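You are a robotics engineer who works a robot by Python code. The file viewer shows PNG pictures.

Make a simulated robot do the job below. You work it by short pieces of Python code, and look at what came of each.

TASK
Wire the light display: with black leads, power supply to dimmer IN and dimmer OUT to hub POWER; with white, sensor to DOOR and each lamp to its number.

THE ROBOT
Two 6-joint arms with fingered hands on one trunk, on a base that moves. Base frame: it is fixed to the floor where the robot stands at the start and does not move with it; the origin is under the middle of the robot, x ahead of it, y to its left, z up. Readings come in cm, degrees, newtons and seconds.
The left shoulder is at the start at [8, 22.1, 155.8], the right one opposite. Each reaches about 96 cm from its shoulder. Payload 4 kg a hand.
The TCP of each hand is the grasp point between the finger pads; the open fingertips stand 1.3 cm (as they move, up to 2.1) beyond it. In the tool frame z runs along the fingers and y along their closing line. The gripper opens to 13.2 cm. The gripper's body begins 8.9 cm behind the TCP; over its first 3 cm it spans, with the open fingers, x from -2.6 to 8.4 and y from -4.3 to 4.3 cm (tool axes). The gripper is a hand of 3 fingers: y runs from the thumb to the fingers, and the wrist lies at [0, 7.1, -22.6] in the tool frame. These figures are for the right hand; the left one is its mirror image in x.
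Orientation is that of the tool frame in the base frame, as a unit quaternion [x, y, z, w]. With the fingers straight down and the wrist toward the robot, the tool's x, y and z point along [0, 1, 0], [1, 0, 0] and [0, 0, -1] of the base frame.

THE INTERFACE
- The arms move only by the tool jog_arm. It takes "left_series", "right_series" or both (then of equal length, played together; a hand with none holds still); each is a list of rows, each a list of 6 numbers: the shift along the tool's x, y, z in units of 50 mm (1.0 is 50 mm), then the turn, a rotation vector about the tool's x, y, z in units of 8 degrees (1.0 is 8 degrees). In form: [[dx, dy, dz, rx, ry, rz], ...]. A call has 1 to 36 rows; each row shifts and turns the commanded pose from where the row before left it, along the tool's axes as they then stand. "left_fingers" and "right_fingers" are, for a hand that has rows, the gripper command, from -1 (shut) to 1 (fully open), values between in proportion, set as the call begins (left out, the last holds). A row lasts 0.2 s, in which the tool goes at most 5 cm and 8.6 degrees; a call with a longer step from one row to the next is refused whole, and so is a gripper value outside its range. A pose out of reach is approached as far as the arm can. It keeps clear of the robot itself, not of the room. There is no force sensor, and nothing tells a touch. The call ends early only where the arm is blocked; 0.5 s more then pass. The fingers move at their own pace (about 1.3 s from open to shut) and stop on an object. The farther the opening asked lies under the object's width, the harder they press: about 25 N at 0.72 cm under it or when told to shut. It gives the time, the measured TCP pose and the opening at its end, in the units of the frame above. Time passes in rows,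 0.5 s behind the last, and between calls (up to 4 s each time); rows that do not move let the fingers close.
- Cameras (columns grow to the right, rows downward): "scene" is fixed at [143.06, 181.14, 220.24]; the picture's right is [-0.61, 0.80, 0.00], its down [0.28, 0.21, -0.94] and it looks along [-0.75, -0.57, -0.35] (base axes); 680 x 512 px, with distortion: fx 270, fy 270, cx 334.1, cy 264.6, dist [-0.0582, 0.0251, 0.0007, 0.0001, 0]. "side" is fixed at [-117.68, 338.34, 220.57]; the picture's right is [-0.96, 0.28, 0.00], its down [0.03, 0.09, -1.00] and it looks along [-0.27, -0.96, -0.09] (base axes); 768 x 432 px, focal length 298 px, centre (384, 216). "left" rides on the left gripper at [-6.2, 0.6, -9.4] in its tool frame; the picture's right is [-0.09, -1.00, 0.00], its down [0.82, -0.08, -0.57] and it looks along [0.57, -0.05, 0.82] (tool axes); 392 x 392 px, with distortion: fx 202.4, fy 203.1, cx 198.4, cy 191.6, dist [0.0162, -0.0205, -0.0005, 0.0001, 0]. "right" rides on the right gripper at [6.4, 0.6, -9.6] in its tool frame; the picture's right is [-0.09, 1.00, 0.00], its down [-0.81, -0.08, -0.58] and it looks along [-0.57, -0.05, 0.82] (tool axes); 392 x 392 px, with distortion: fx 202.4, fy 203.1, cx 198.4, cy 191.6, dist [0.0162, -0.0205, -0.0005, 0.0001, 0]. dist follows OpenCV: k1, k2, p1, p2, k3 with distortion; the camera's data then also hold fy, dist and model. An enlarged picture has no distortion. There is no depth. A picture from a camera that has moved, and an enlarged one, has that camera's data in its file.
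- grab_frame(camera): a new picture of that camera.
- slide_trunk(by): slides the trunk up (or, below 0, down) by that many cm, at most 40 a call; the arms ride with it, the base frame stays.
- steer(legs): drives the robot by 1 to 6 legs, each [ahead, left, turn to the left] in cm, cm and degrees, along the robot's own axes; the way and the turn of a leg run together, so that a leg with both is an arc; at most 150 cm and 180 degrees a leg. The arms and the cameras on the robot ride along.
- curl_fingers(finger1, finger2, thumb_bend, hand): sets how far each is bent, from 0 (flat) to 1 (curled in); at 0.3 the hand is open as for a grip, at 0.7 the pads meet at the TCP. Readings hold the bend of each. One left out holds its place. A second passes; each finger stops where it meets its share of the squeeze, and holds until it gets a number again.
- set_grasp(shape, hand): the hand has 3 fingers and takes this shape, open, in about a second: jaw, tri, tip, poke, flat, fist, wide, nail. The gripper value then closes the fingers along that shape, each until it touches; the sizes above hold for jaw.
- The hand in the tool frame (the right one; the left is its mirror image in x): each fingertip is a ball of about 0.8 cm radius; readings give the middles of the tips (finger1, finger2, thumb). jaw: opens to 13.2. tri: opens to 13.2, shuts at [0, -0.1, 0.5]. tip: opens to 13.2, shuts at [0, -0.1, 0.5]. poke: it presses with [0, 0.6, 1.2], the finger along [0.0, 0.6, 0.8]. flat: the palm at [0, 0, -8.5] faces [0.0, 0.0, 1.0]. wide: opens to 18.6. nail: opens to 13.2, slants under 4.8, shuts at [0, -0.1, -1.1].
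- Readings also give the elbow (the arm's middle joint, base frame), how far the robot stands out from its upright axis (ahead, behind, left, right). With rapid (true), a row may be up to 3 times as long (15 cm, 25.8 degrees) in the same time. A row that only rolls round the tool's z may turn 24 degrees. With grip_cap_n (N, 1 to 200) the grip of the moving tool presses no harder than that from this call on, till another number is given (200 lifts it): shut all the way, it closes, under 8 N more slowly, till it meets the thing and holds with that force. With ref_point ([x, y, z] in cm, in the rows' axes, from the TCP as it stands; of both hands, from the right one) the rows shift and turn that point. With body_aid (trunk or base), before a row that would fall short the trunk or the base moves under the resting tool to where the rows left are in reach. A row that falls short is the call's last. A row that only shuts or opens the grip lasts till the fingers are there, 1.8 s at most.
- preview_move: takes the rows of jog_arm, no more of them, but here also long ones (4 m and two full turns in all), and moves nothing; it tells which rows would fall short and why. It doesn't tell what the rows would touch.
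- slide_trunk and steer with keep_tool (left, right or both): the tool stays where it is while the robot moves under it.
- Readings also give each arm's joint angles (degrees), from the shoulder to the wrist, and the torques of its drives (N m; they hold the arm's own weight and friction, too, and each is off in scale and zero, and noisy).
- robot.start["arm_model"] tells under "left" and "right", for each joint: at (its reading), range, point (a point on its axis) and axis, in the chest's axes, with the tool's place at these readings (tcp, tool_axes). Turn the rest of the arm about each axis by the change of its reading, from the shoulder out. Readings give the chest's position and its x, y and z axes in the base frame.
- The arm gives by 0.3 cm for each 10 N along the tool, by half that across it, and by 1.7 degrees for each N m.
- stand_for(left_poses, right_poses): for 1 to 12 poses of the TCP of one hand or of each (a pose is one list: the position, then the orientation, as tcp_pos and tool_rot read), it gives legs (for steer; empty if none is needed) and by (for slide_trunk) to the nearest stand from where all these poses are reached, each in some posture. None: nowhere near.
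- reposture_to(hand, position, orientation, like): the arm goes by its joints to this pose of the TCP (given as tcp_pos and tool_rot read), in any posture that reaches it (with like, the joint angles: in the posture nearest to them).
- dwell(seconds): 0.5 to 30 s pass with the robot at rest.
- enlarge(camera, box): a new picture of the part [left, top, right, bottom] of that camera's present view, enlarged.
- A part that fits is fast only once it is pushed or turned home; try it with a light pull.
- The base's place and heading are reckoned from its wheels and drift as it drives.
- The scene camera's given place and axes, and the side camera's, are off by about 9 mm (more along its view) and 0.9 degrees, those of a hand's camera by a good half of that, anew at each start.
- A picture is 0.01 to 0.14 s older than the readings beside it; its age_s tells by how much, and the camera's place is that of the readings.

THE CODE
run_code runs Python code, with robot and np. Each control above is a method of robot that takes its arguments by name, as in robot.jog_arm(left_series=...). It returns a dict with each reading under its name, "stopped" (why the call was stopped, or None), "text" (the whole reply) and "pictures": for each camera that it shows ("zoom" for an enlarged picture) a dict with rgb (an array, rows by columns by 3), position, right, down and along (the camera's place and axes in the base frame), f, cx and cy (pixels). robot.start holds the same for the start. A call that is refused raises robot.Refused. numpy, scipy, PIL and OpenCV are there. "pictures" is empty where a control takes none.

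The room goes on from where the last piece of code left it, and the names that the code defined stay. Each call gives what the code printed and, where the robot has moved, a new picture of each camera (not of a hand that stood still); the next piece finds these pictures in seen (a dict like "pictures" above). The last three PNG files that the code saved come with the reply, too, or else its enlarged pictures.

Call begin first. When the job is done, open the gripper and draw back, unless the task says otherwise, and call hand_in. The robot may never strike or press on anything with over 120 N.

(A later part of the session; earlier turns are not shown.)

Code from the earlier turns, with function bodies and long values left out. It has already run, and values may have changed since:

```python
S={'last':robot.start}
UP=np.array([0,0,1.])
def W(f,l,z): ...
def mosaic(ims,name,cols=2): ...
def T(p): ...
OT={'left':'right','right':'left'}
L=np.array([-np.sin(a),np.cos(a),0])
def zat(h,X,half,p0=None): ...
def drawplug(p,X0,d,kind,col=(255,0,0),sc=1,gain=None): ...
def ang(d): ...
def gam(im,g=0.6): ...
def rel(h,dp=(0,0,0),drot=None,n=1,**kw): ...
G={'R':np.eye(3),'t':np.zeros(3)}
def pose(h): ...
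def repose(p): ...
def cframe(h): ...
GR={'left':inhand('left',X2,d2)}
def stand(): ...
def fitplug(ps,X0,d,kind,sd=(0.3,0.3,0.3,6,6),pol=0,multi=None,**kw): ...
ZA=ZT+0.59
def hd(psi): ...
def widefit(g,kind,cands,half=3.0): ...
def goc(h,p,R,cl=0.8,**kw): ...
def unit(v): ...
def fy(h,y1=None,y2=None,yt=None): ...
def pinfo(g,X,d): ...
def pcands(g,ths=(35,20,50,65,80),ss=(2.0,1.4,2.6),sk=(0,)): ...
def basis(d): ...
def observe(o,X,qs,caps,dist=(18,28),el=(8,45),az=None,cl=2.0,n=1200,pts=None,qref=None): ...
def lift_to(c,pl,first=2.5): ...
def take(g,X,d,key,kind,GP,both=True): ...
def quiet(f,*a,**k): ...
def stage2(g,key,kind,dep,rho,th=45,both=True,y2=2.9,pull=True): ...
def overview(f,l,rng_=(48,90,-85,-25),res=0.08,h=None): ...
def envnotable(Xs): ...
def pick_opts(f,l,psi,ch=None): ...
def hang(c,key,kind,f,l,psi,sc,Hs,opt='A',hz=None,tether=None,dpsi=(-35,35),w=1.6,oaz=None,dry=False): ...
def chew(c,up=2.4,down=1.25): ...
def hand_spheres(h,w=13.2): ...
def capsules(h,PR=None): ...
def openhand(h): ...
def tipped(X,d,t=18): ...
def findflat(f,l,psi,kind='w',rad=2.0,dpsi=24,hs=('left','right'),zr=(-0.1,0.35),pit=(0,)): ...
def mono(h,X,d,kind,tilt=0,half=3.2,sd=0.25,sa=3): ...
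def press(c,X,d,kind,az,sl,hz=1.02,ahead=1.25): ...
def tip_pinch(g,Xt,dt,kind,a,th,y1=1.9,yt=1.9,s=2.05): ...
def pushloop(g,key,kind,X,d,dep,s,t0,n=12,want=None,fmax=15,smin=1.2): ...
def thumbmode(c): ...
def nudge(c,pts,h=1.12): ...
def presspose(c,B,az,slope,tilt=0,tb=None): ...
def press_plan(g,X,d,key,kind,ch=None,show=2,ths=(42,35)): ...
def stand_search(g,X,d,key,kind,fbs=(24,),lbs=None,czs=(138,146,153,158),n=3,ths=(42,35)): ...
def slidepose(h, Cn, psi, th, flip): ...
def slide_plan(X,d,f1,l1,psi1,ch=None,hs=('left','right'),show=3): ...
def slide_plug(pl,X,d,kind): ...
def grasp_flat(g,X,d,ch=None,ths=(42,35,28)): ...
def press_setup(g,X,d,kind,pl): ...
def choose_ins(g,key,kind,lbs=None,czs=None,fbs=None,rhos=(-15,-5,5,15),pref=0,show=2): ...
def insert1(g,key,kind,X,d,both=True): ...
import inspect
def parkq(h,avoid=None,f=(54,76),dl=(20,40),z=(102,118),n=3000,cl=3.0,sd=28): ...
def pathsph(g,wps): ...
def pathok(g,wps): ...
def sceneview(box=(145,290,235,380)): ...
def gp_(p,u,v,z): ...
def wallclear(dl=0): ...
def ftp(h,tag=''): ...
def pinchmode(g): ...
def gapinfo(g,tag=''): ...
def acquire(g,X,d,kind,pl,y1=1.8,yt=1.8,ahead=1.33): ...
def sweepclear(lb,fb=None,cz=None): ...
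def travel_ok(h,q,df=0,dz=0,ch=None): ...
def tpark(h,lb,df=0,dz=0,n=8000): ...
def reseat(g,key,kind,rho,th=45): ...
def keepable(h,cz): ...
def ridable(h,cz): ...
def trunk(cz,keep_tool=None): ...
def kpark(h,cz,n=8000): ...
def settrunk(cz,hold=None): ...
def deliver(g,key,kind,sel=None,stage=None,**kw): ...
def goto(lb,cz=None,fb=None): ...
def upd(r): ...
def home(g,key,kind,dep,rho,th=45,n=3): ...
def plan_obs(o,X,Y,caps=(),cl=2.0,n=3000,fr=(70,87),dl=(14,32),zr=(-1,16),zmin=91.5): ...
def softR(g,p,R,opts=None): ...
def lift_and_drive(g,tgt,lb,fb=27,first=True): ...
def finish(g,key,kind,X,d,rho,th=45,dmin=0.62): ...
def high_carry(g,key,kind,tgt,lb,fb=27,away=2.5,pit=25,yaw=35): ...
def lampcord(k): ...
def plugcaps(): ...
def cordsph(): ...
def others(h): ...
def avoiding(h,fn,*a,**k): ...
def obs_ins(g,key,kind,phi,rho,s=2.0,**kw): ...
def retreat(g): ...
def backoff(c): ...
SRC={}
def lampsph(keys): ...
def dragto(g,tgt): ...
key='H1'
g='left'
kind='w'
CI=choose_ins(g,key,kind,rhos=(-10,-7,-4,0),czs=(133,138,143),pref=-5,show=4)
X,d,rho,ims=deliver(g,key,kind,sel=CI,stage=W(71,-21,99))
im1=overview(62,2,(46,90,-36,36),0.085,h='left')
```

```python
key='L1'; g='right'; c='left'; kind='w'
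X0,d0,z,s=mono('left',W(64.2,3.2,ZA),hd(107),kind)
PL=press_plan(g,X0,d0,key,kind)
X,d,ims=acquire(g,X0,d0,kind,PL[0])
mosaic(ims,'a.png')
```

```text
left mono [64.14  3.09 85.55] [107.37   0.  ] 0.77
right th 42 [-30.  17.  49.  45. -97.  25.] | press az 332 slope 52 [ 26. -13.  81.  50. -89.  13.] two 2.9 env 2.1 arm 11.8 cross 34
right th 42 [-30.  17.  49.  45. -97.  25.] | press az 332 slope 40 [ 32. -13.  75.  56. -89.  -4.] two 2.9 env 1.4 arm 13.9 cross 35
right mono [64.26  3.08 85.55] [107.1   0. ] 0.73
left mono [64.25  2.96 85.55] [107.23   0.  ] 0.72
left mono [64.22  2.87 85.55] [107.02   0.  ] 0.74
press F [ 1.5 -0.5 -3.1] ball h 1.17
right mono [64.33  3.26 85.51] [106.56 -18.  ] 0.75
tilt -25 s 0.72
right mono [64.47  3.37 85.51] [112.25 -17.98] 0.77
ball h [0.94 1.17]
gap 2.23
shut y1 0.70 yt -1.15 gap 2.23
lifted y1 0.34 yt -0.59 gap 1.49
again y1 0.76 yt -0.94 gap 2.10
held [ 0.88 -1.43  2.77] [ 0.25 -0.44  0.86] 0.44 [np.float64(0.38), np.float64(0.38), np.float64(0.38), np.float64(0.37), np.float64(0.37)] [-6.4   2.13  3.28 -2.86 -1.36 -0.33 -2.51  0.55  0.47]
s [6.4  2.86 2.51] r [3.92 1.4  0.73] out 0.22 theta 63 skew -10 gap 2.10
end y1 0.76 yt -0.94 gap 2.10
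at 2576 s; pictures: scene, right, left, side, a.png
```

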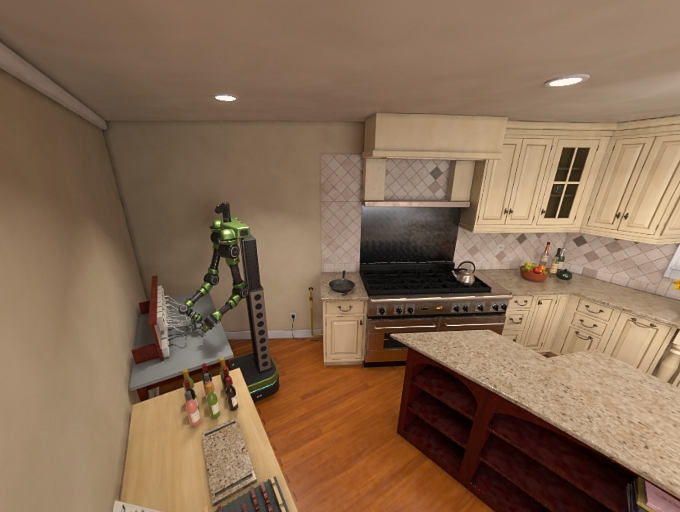

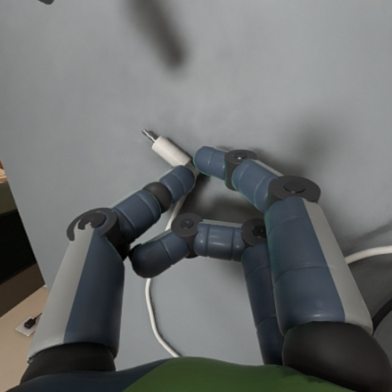

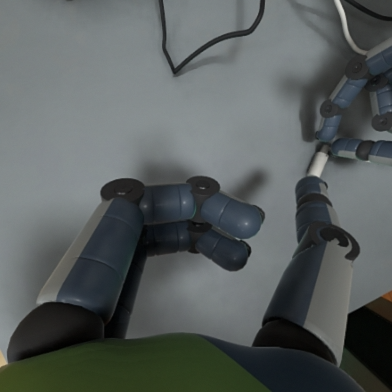

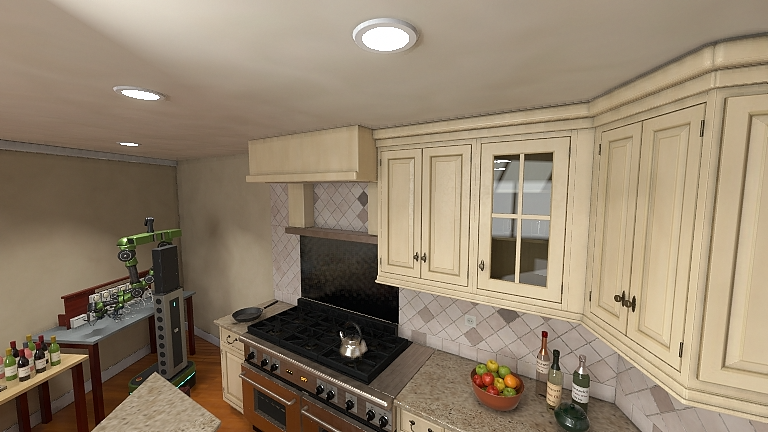

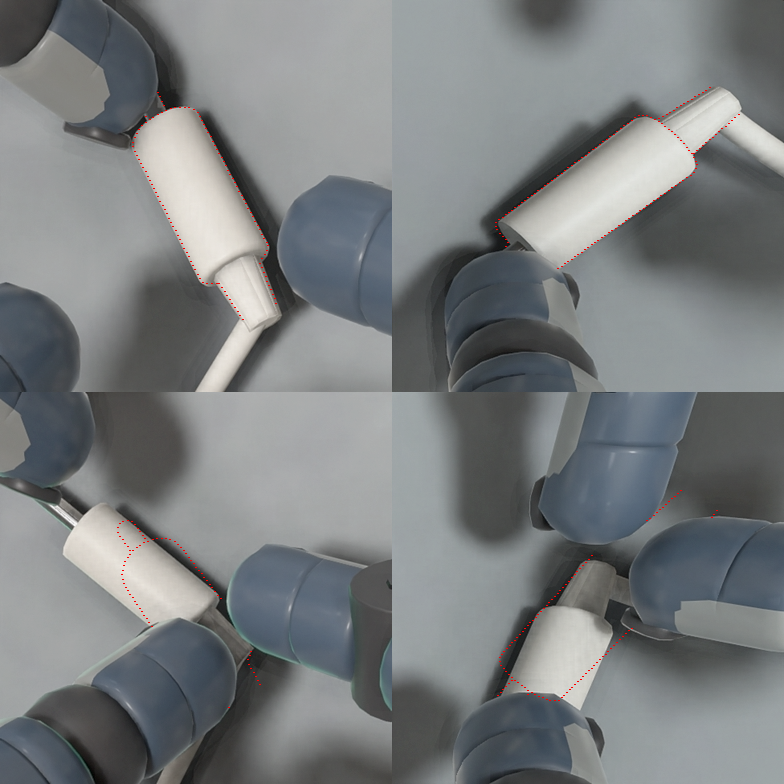

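```python
fy(g,1.9,None,1.9); rel(g,3*UP,n=3)
X0,d0,ims=findflat(63.3,3.6,132,rad=2.0,dpsi=24,hs=('right',),zr=(-0.02,0.02))
X0,d0,z,s=mono('right',X0,d0,kind)
out=stand_search(g,X0,d0,key,kind,fbs=(24,27,29),lbs=(-16,-12,-9,-5),czs=(156,158),n=5)
mosaic(ims+[drawplug(z,X0,d0,kind)],'a.png')
```

```text
find3 [0.73, 0.43, 0.4] fit [62.63  3.56 85.65] [132.58  -6.56] 0.76 vs pred [-0.67 -0.04  0.1 ]
right mono [62.58  3.58 85.55] [131.27   0.  ] 0.72
right grasp stands 19 with press 19
 12.5 (27, -9, 158) th 42 [-34.  33.  21.  32. -98.   4.] | az 326 sl 52 [ 27. -13.  81.  47. -94.   8.] two 3.3 env 2.1 arm 10.1 cross 29
 11.9 (24, -9, 158) th 42 [-31.  31.  26.  30. -96.  -3.] | az 341 sl 52 [ 26. -16.  84.  53. -82.  17.] two 3.3 env 2.1 arm 11.1 cross 29
 11.8 (29, -12, 158) th 42 [-38.  34.  20.  35. -96.   7.] | az 326 sl 52 [ 36. -13.  81.  43. -99.   2.] two 3.3 env 2.1 arm 10.1 cross 29
 11.6 (27, -12, 158) th 42 [-36.  28.  33.  33. -96.   2.] | az 341 sl 64 [ 29. -16.  88.  43. -91.  27.] two 3.2 env 2.0 arm 9.1 cross 28
 11.4 (27, -12, 156) th 42 [ -36.   33.   25.   34. -101.    9.] | az 341 sl 64 [ 29. -17.  93.  43. -93.  29.] two 3.0 env 1.6 arm 8.8 cross 26
at 2578 s; pictures: scene, right, side, a.png
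```

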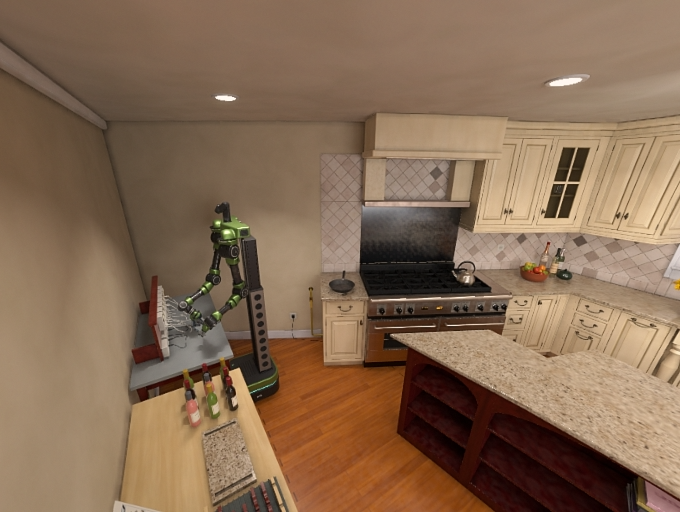

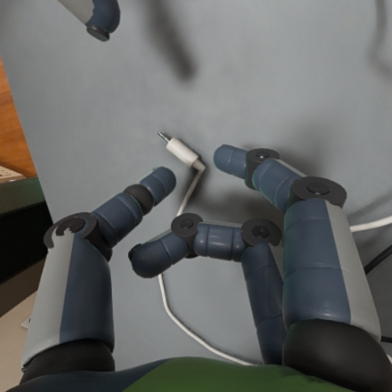

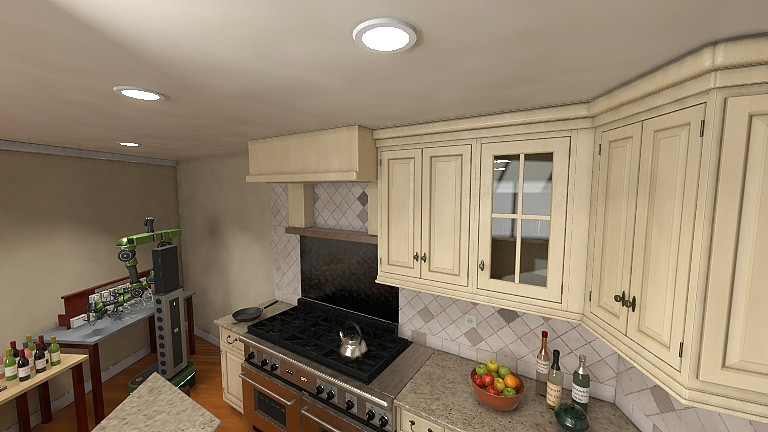

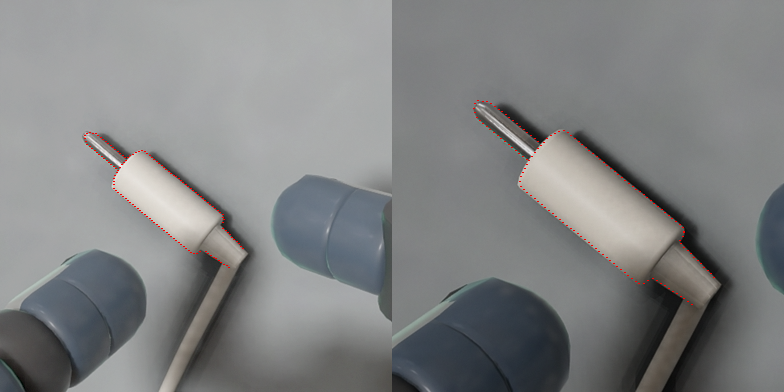

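```python
tip_pinch.__defaults__=(1.9,1.9,1.9)
PL=press_plan(g,X0,d0,key,kind)
X,d,ims=acquire(g,X0,d0,kind,PL[0],y1=1.9,yt=1.9)
mosaic(ims,'a.png')
```

```text
right th 42 [ -33.   22.   43.   31. -102.    2.] | press az 326 slope 52 [ 27. -13.  82.  47. -94.   8.] two 3.5 env 2.1 arm 10.6 cross 31
right th 42 [ -33.   22.   43.   31. -102.    2.] | press az 341 slope 64 [ 22. -18.  90.  45. -86.  32.] two 3.2 env 2.2 arm 9.1 cross 28
right mono [62.5   3.57 85.55] [131.82   0.  ] 0.74
left mono [62.47  3.54 85.55] [131.67   0.  ] 0.72
left mono [62.51  3.56 85.55] [131.67   0.  ] 0.75
press F [ 1.4 -1.3 -1.9] ball h 1.10
right mono [62.43  3.68 85.51] [129.34 -17.99] 0.74
tilt -15 s 0.70
right mono [62.43  3.64 85.51] [129.07 -18.  ] 0.74
ball h [1.61 1.2 ]
gap 2.67
shut y1 0.83 yt -1.52 gap 2.67
lifted y1 0.90 yt -0.82 gap 2.14
again y1 0.90 yt -0.95 gap 2.20
held [ 1.51 -0.6   2.87] [ 0.83 -0.37  0.41] 0.74 [np.float64(0.62), np.float64(0.55), np.float64(0.52), np.float64(0.51), np.float64(0.5)] [-4.7   2.46  5.87 -1.8  -1.24  1.81 -2.16  0.92  1.8 ]
s [4.7  1.8  2.16] r [6.36 2.2  2.02] out 1.81 theta 24 skew 10 gap 2.20
end y1 0.90 yt -0.95 gap 2.20
at 2596 s; pictures: scene, right, left, side, a.png
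```

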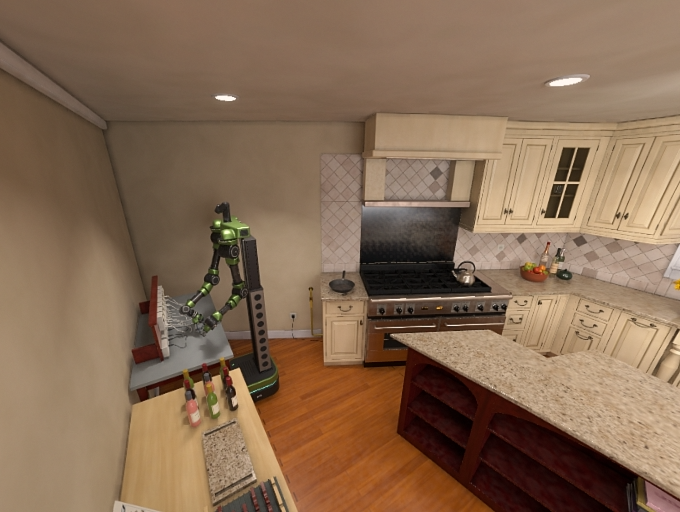

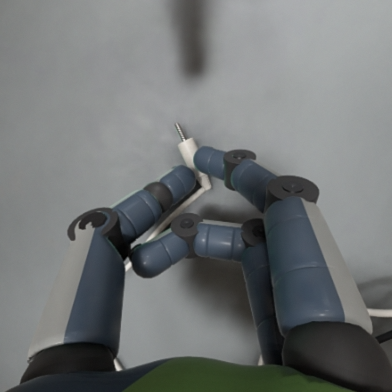

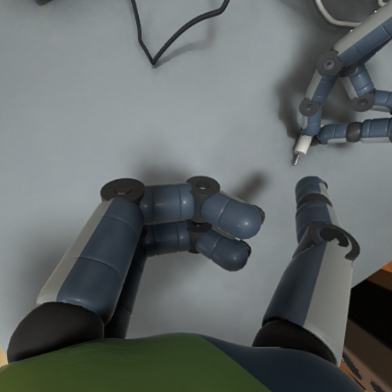

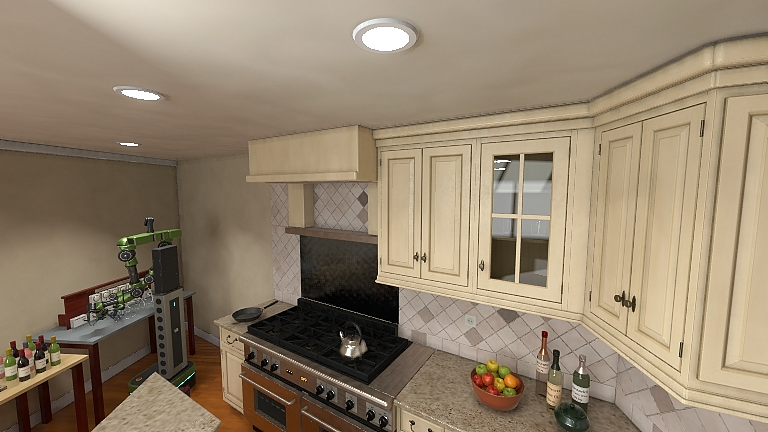

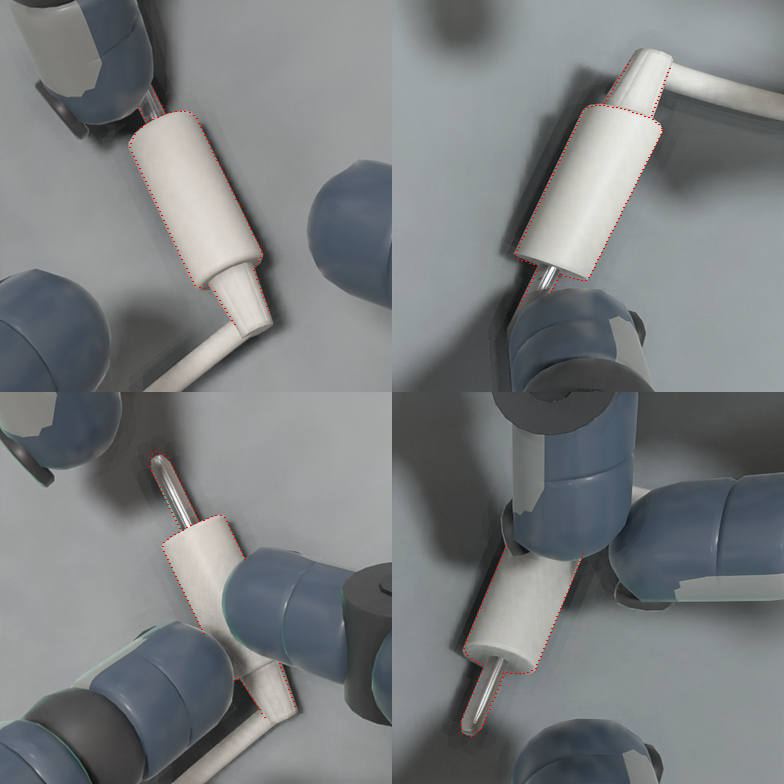

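```python
fy(g,1.9,None,1.9); rel(g,3*UP,n=3)
X0,d0,z,s=mono('right',W(62.45,3.6,ZA),hd(130),kind)
P,R=pose(g); p=P+5*UP-6*L; goc(g,p,softR(g,p,R),0.8)
psi=ang(d0)[0]; piv=X0-3.7*d0
pts=[piv+3.2*hd(psi)+2.0*hd(psi+90)]+[piv+3.2*hd(a_)+1.21*hd(a_+90) for a_ in np.linspace(psi,95,5)]
print([T(p_).round(1) for p_ in pts])
print(nudge(c,pts))
X0,d0,ims=findflat(*T(piv+3.7*hd(97))[:2],97,rad=2.0,dpsi=24,hs=('left','right'),zr=(-0.05,0.05))
mosaic(ims,'a.png')
```

```text
right mono [62.6   4.02 85.55] [126.27   0.  ] 0.75
[array([61.3,  2.4, 85.6]), array([61.9,  2.9, 85.6]), array([62.2,  3.3, 85.6]), array([62.5,  3.6, 85.6]), array([62.9,  3.9, 85.6]), array([63.3,  4.1, 85.6])]
(-30, 65)
find3 [1.19, 1.03, 0.76] fit [64.26  4.79 85.88] [102.02  -1.41] 0.72 vs pred [-0.08  0.08  0.33]
at 2604 s; pictures: scene, right, left, side, a.png
```

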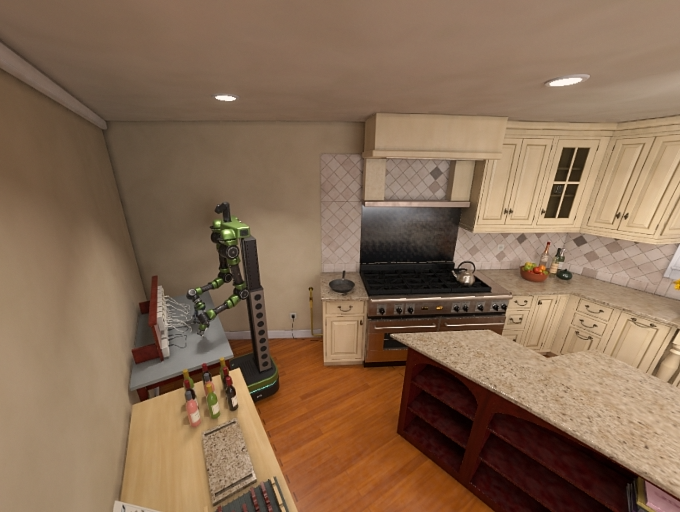

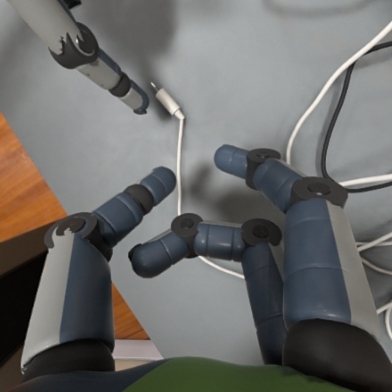

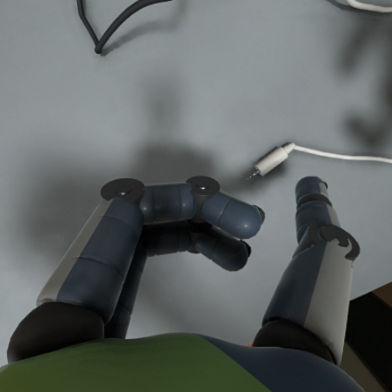

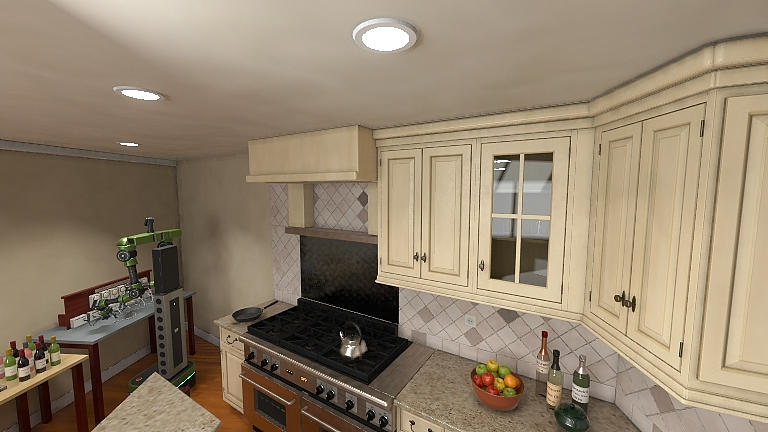

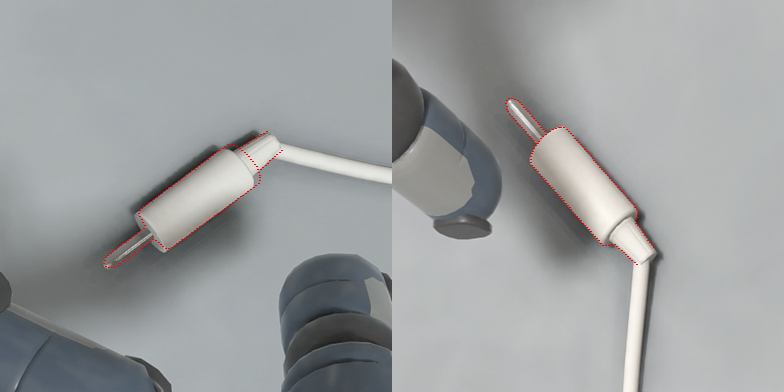

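```python
def acquire(g,X,d,kind,pl,y1=1.8,yt=1.8,ahead=1.33):
    c=OT[g]; press_setup(g,X,d,kind,pl); Xg,dg,zg,s=mono(g,X,d,kind); ims=[drawplug(zg,Xg,dg,kind)]
    if s<0.45: mosaic(ims,'a.png'); raise RuntimeError('plug not seen')
    Xc,dc,zc=press(c,Xg,dg,kind,pl[3],pl[4],ahead=ahead)
    Xt,dt,z,s=mono(g,tipped(Xg,dg)[0]-0.2*dg,dg,kind,tilt=18); ims.append(drawplug(z,Xt,dt,kind))
    vs=[z,repose(zat(c,Xt-1.3*dt,3.2))]; X1,d1,s2=fitplug(vs,Xt,dt,kind,sd=(0.15,0.15,0.15,3,6)); print('tilt %.0f'%ang(d1)[1],'s %.2f'%s2); ims.append(drawplug(vs[1],X1,d1,kind))
    if ang(d1)[1]>-12 or s<0.5: mosaic([gam(i,0.8) for i in ims],'a.png'); raise RuntimeError('not tipped')
    Xt,dt,z1,gap=tip_pinch(g,Xt,dt,kind,pl[2],pl[1],y1=y1,yt=yt,s=1.95); gapinfo(g,'shut'); ims.append(z1['rgb']); ims.append(zat(g,Xt-1.3*dt,3.2)['rgb'])
    ft=np.array(S['last'][g+'_fingertips'])
    if ft[2,1]<-1.35 or ft[0,1]>1.5: rel(g,0.12*UP,n=1); fy(g,0.6,None,0.66); gapinfo(g,'reshut')
    rel(c,2*UP+1.0*unit(dt*[1,1,0]),n=2); rel(g,1.5*UP,n=2); gapinfo(g,'lifted'); fy(g,0.66,None,0.72); gapinfo(g,'again')
    X,d,im2=widefit(g,kind,pcands(g,ths=(pl[1],pl[1]-12,pl[1]+12),ss=(2.05,1.6))); pinfo(g,X,d)
    backoff(c); gapinfo(g,'end'); return X,d,[gam(i,0.8) for i in ims[1:]+im2]
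X0,d0,z,s=mono('right',X0,d0,kind)
PL=press_plan(g,X0,d0,key,kind); print(PL[0][2])
X,d,ims=acquire(g,X0,d0,kind,PL[0],y1=1.9,yt=1.9)
mosaic(ims,'a.png')
```

```text
right mono [64.25  4.92 85.55] [101.91   0.  ] 0.77
right th 42 [-32.  15.  52.  48. -92.  31.] | press az 327 slope 52 [ 28.  -9.  78.  47. -95.   8.] two 2.9 env 2.1 arm 11.8 cross 35
right th 42 [-32.  15.  52.  48. -92.  31.] | press az 342 slope 64 [ 24. -14.  87.  45. -88.  32.] two 2.6 env 2.7 arm 10.3 cross 32
[ 0.  0. -1.]
right mono [64.24  4.92 85.55] [101.63   0.  ] 0.72
left mono [64.14  4.81 85.55] [101.59   0.  ] 0.73
left mono [64.27  4.77 85.55] [101.62   0.  ] 0.76
press F [-0.4  0.8 -0.1] ball h 1.31
right mono [64.35  4.94 85.51] [ 95.6  -17.97] 0.77
tilt -13 s 0.68
right mono [64.29  4.94 85.51] [ 95.58 -18.  ] 0.78
ball h [1.08 1.3 ]
gap 2.40
shut y1 1.17 yt -0.83 gap 2.40
lifted y1 1.21 yt -0.84 gap 2.40
again y1 1.47 yt -0.51 gap 2.45
held [ 1.48 -0.62  1.47] [ 0.41 -0.68  0.61] 0.67 [np.float64(0.67), np.float64(0.67), np.float64(0.67), np.float64(0.67), np.float64(0.67)] [-3.65  3.05  4.6  -1.87 -0.84 -0.73 -1.49  1.22  0.53]
s [3.65 1.87 1.49] r [5.52 1.12 1.33] out -0.18 theta 42 skew -9 gap 2.45
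end y1 1.29 yt -0.47 gap 2.15
at 2620 s; pictures: scene, right, left, side, a.png
```

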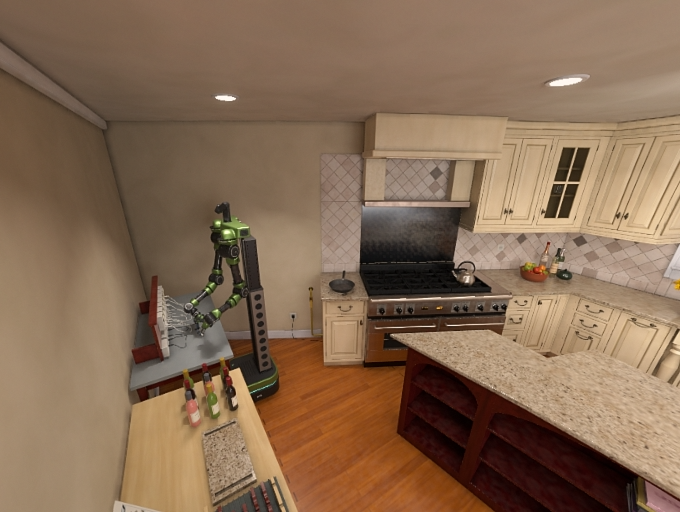

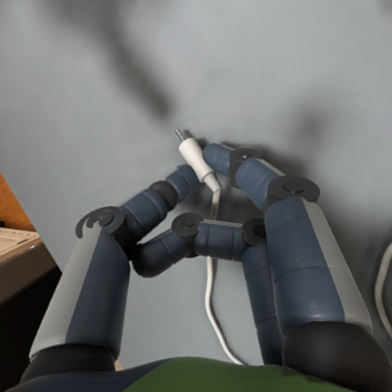

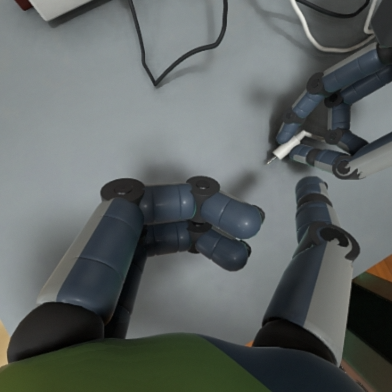

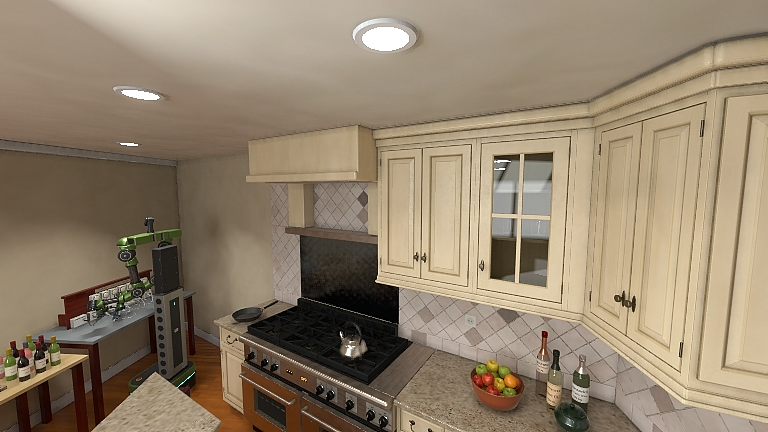

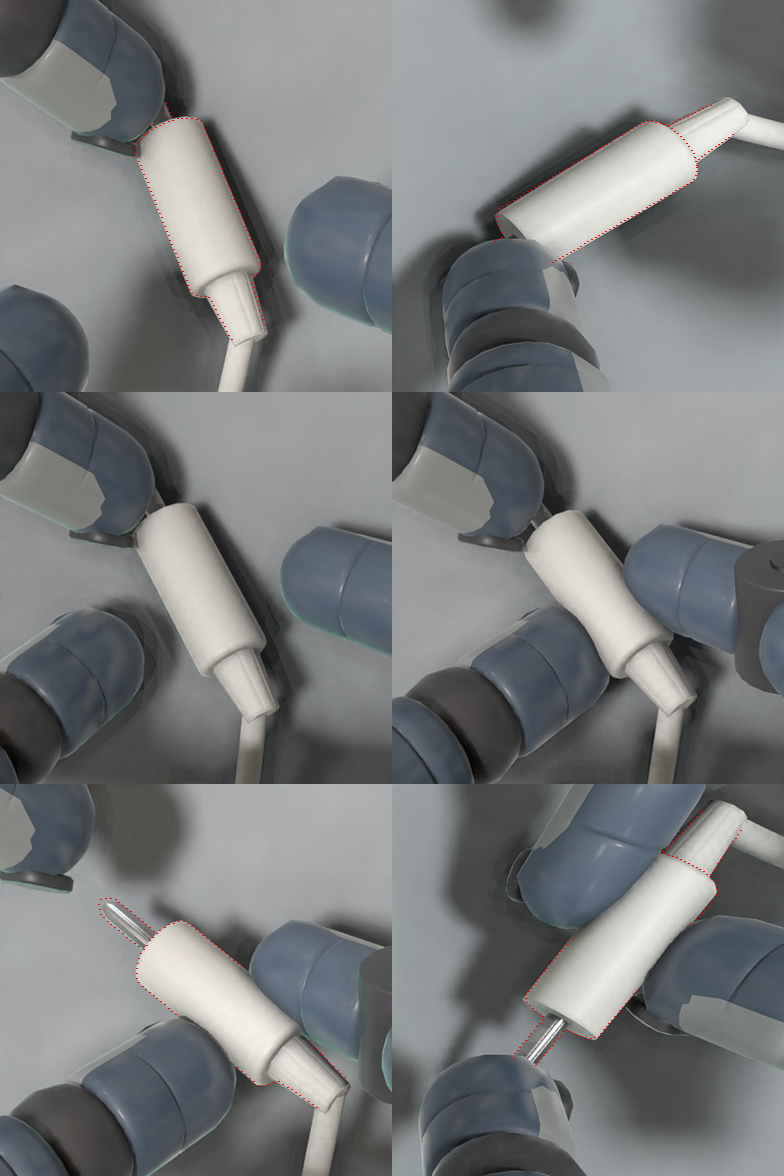

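```python
X,d,im2=widefit(g,kind,[GR[g]]+pcands(g,ths=(42,30,54),ss=(1.7,1.3))); pinfo(g,X,d); gapinfo(g)
upd(robot.dwell(seconds=2)); gapinfo(g)
X,d,im3=widefit(g,kind,[GR[g]]); pinfo(g,X,d)
mosaic([gam(i,0.8) for i in im2+im3],'a.png')
```

```text
held [ 1.64 -0.43  1.9 ] [ 0.47 -0.46  0.75] 0.68 [np.float64(0.68), np.float64(0.68), np.float64(0.68), np.float64(0.68), np.float64(0.68)] [-5.32  3.17  3.51 -1.8  -0.92 -0.45 -1.83  1.17  0.08]
s [5.32 1.8  1.83] r [4.73 1.02 1.17] out -0.21 theta 50 skew 1 gap 2.15
 y1 1.29 yt -0.47 gap 2.15
 y1 1.43 yt -0.41 gap 2.23
held [ 1.56 -0.4   1.81] [ 0.41 -0.51  0.75] 0.66 [np.float64(0.64)] [-4.95  3.21  3.8  -1.73 -0.87 -0.67 -1.64  1.18  0.2 ]
s [4.95 1.73 1.64] r [4.97 1.1  1.2 ] out -0.28 theta 52 skew -2 gap 2.23
at 2622 s; pictures: scene, side, a.png
```

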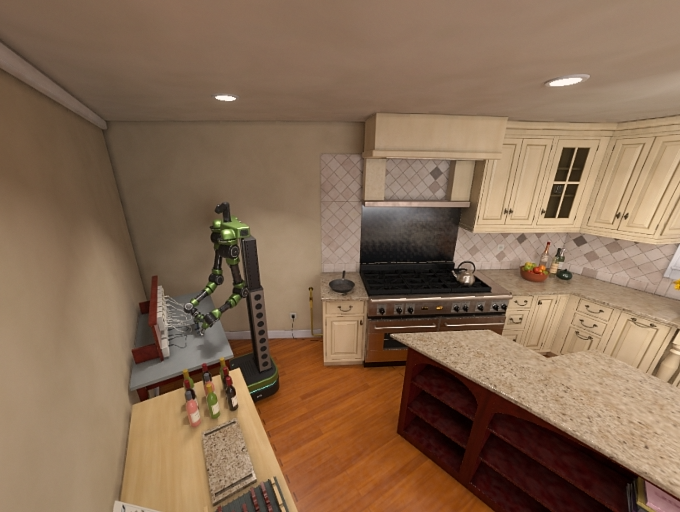

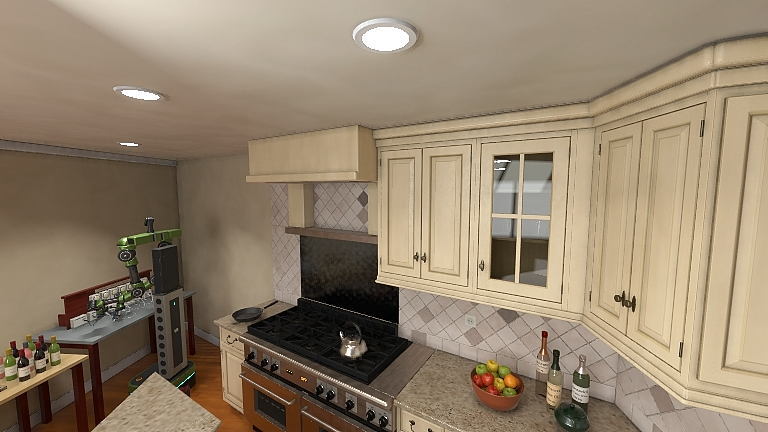

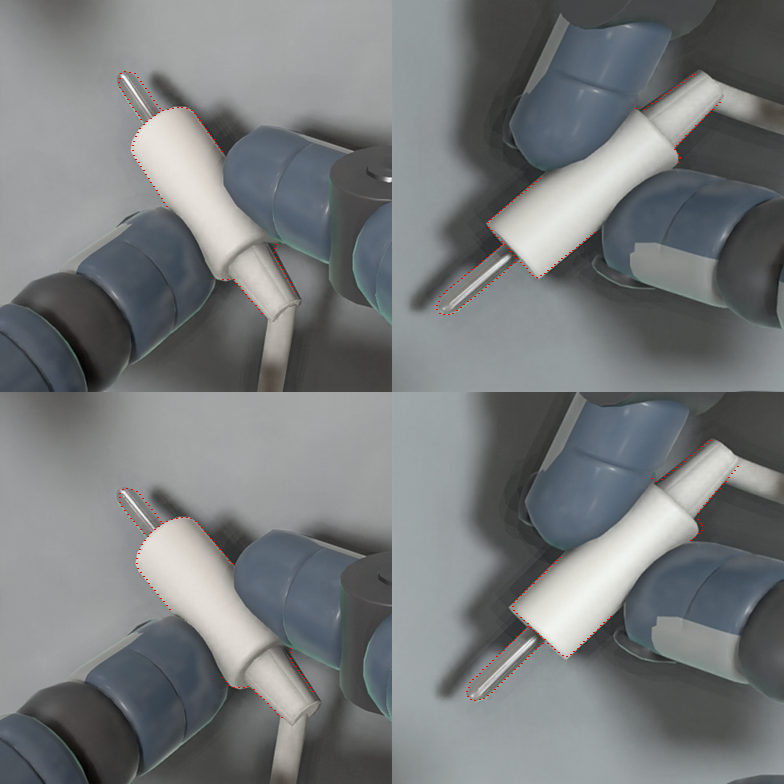

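```python
fy(g,0.85,None,0.9); gapinfo(g)
for k in range(3):
    X,d,im3=widefit(g,kind,[GR[g]]); pinfo(g,X,d); upd(robot.dwell(seconds=1.5)); gapinfo(g)
mosaic([gam(i,0.8) for i in im3],'a.png')
```

```text
y1 1.23 yt -1.14 gap 2.67
held [0.97 0.88 0.74] [-0.15 -0.6   0.79] 0.38 [np.float64(0.38)] [-1.97  1.38  5.86 -0.31 -0.16 -0.26  1.01  0.43  1.99]
s [ 1.97  0.31 -1.01] r [6.02 0.31 2.03] out 0.09 theta 79 skew -30 gap 2.67
 y1 1.23 yt -1.14 gap 2.67
held [0.86 0.89 0.91] [-0.18 -0.55  0.81] 0.37 [np.float64(0.37)] [-2.3   1.03  5.92 -0.46 -0.24 -0.21  0.79  0.16  2.12]
s [ 2.3   0.46 -0.79] r [6.01 0.32 2.13] out 0.20 theta 82 skew -28 gap 2.67
 y1 1.23 yt -1.14 gap 2.67
held [0.84 0.9  0.91] [-0.18 -0.55  0.81] 0.38 [np.float64(0.38)] [-2.3   1.    5.93 -0.46 -0.26 -0.2   0.79  0.14  2.13]
s [ 2.3   0.46 -0.79] r [6.01 0.33 2.13] out 0.22 theta 83 skew -28 gap 2.67
 y1 1.23 yt -1.14 gap 2.67
at 2628 s; pictures: scene, right, side, a.png
```

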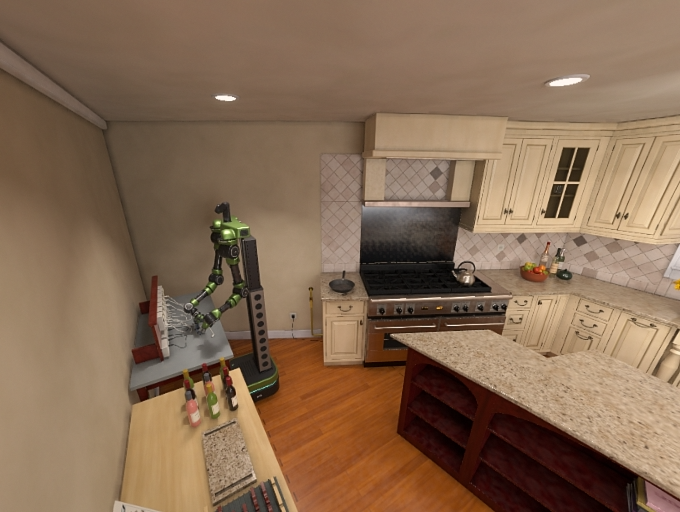

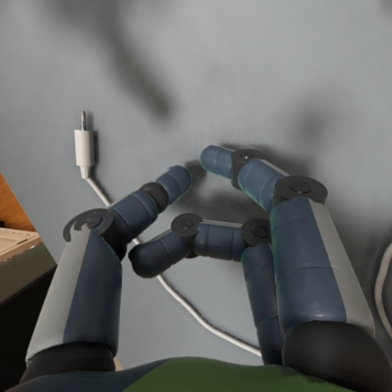

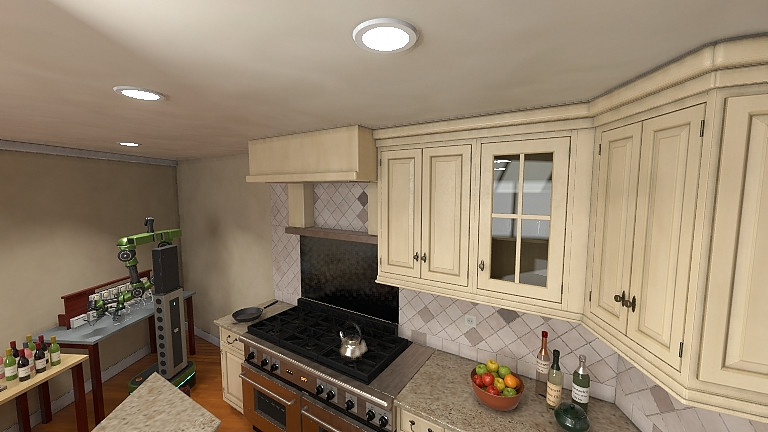

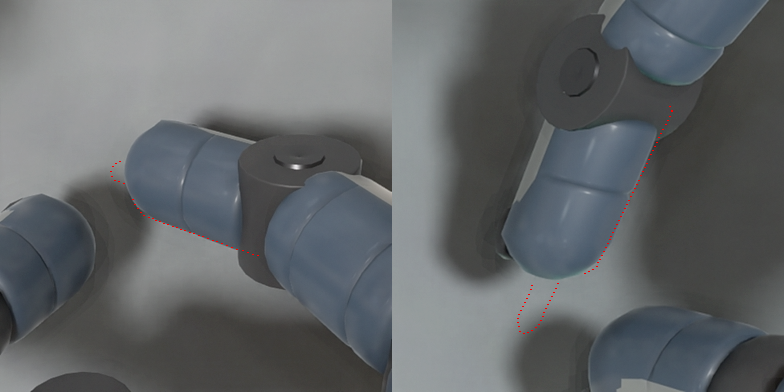

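```python
fy(g,1.9,None,1.9); rel(g,2*UP,n=2)
p0=cframe('right'); 
sr=seen['right']
a=gp_(sr,85,131,ZA); b=gp_(sr,86,165,ZA)
a=G['R']@a+G['t']; b=G['R']@b+G['t']; print(T(a),T(b),ang(unit(a-b)))
X0,d0,ims=findflat(*T(a)[:2],ang(unit(a-b))[0],rad=1.5,dpsi=12,hs=('right',),zr=(-0.02,0.02))
X0,d0,z,s=mono('right',X0,d0,kind)
out=stand_search(g,X0,d0,key,kind,fbs=(24,27),lbs=(-9,-4),czs=(156,158),n=5)
mosaic(ims+[drawplug(z,X0,d0,kind)],'a.png')
```

```text
[57.96  9.44 85.55] [56.6   7.41 85.55] [56.16  0.  ]
find3 [0.72, 0.43, 0.43] fit [57.77  9.41 85.69] [58.23 -0.83] 0.71 vs pred [-0.19 -0.03  0.14]
right mono [57.69  9.45 85.55] [57.49  0.  ] 0.67
right grasp stands 8 with press 7
 11.2 (24, -4, 158) th 42 [-44.  -7.  78.  57. -51.  67.] | az 327 sl 52 [ 30. -13.  81.  46. -95.   7.] two 1.8 env 2.1 arm 12.8 cross 36
 11.1 (27, -4, 158) th 42 [-48. -10.  81.  57. -48.  69.] | az 327 sl 64 [ 25. -16.  88.  40. -97.  20.] two 2.1 env 2.4 arm 11.0 cross 34
 10.9 (24, -4, 156) th 42 [-44.  -8.  83.  55. -53.  70.] | az 327 sl 52 [ 30. -15.  86.  46. -97.   9.] two 1.8 env 2.1 arm 12.8 cross 36
 10.7 (27, -4, 156) th 42 [-48. -12.  86.  55. -50.  73.] | az 327 sl 64 [  25.  -17.   92.   40. -100.   22.] two 2.1 env 2.1 arm 11.0 cross 34
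 10.4 (24, -9, 158) th 42 [-50.  -2.  73.  57. -46.  71.] | az 342 sl 64 [ 35. -15.  87.  41. -94.  23.] two 1.8 env 1.8 arm 10.9 cross 33
at 2630 s; pictures: scene, right, side, a.png
```

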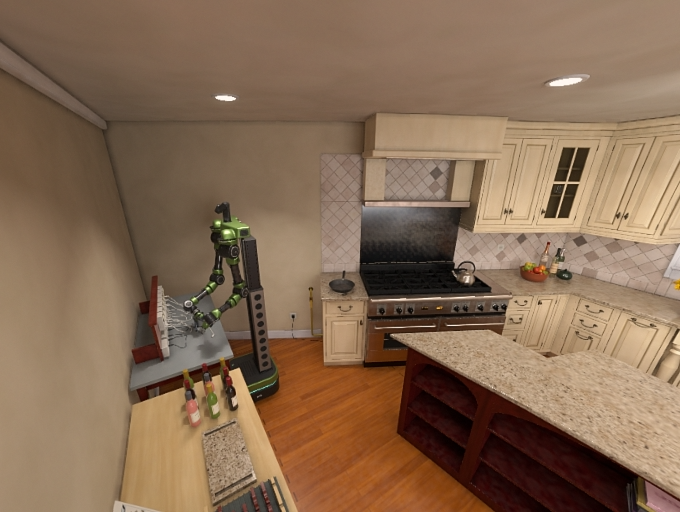

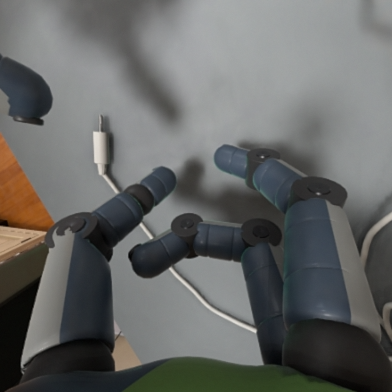

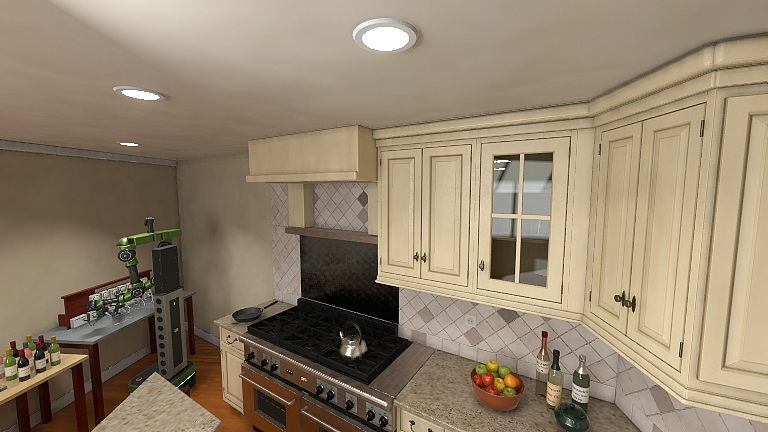

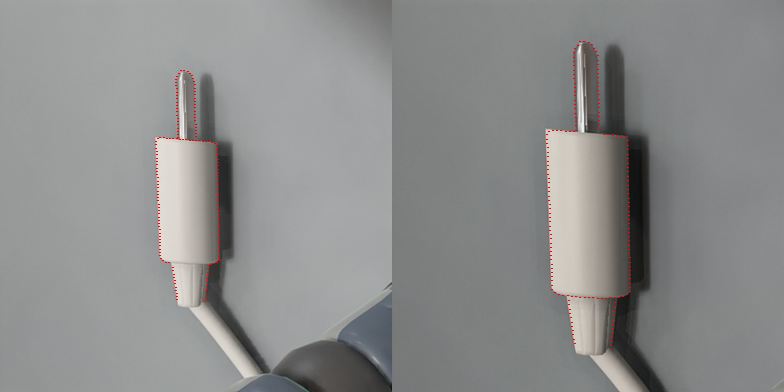

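```python
SRC['acquire']=inspect.getsource(acquire).replace("s=1.95","s=2.05"); exec(SRC['acquire'])
rel(g,6*UP,n=3); rel(c,5*UP,n=3)
goto(-4,158,25)
print(stand())
PL=press_plan(g,X0,d0,key,kind); print(PL[0][2])
X,d,ims=acquire(g,X0,d0,kind,PL[0],y1=1.8,yt=1.8)
mosaic(ims,'a.png')
```

```text
stand (array([ 25.  ,  -4.07, 157.73]), np.float64(-1.0054857432319677))
reloc poor right 0
(array([ 24.99,  -4.04, 157.73]), np.float64(-0.9524948329907938))
right th 42 [-45.  -8.  80.  57. -51.  68.] | press az 327 slope 52 [ 31. -15.  83.  46. -96.   6.] two 1.8 env 2.1 arm 12.8 cross 36
right th 42 [-45.  -8.  80.  57. -51.  68.] | press az 312 slope 52 [  27.   -7.   76.   41. -103.   -1.] two 2.2 env 2.1 arm 12.7 cross 36
[ 0.  0. -1.]
right mono [57.68  9.59 85.55] [57.51  0.  ] 0.75
left mono [57.68  9.51 85.55] [57.43  0.  ] 0.59
left mono [57.68  9.47 85.55] [57.52  0.  ] 0.69
press F [-0.4 -0.1 -0.4] ball h 1.31
right mono [57.69  9.35 85.51] [ 57.26 -18.  ] 0.75
tilt -20 s 0.74
right mono [57.75  9.35 85.51] [ 56.65 -18.  ] 0.74
ball h [1.29 1.53]
gap 2.32
shut y1 1.08 yt -0.93 gap 2.32
lifted y1 1.08 yt -0.93 gap 2.32
again y1 0.83 yt -1.23 gap 2.35
held [ 1.91 -0.8   2.02] [ 0.67 -0.32  0.67] 0.64 [np.float64(0.64), np.float64(0.64), np.float64(0.64), np.float64(0.64), np.float64(0.64)] [-5.96  2.52  3.29 -1.98 -1.14  0.13 -2.11  1.21  0.07]
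s [5.96 1.98 2.11] r [4.15 1.14 1.22] out 0.10 theta 42 skew 3 gap 2.35
end y1 0.83 yt -1.23 gap 2.35
at 2652 s; pictures: scene, right, left, side, a.png
```

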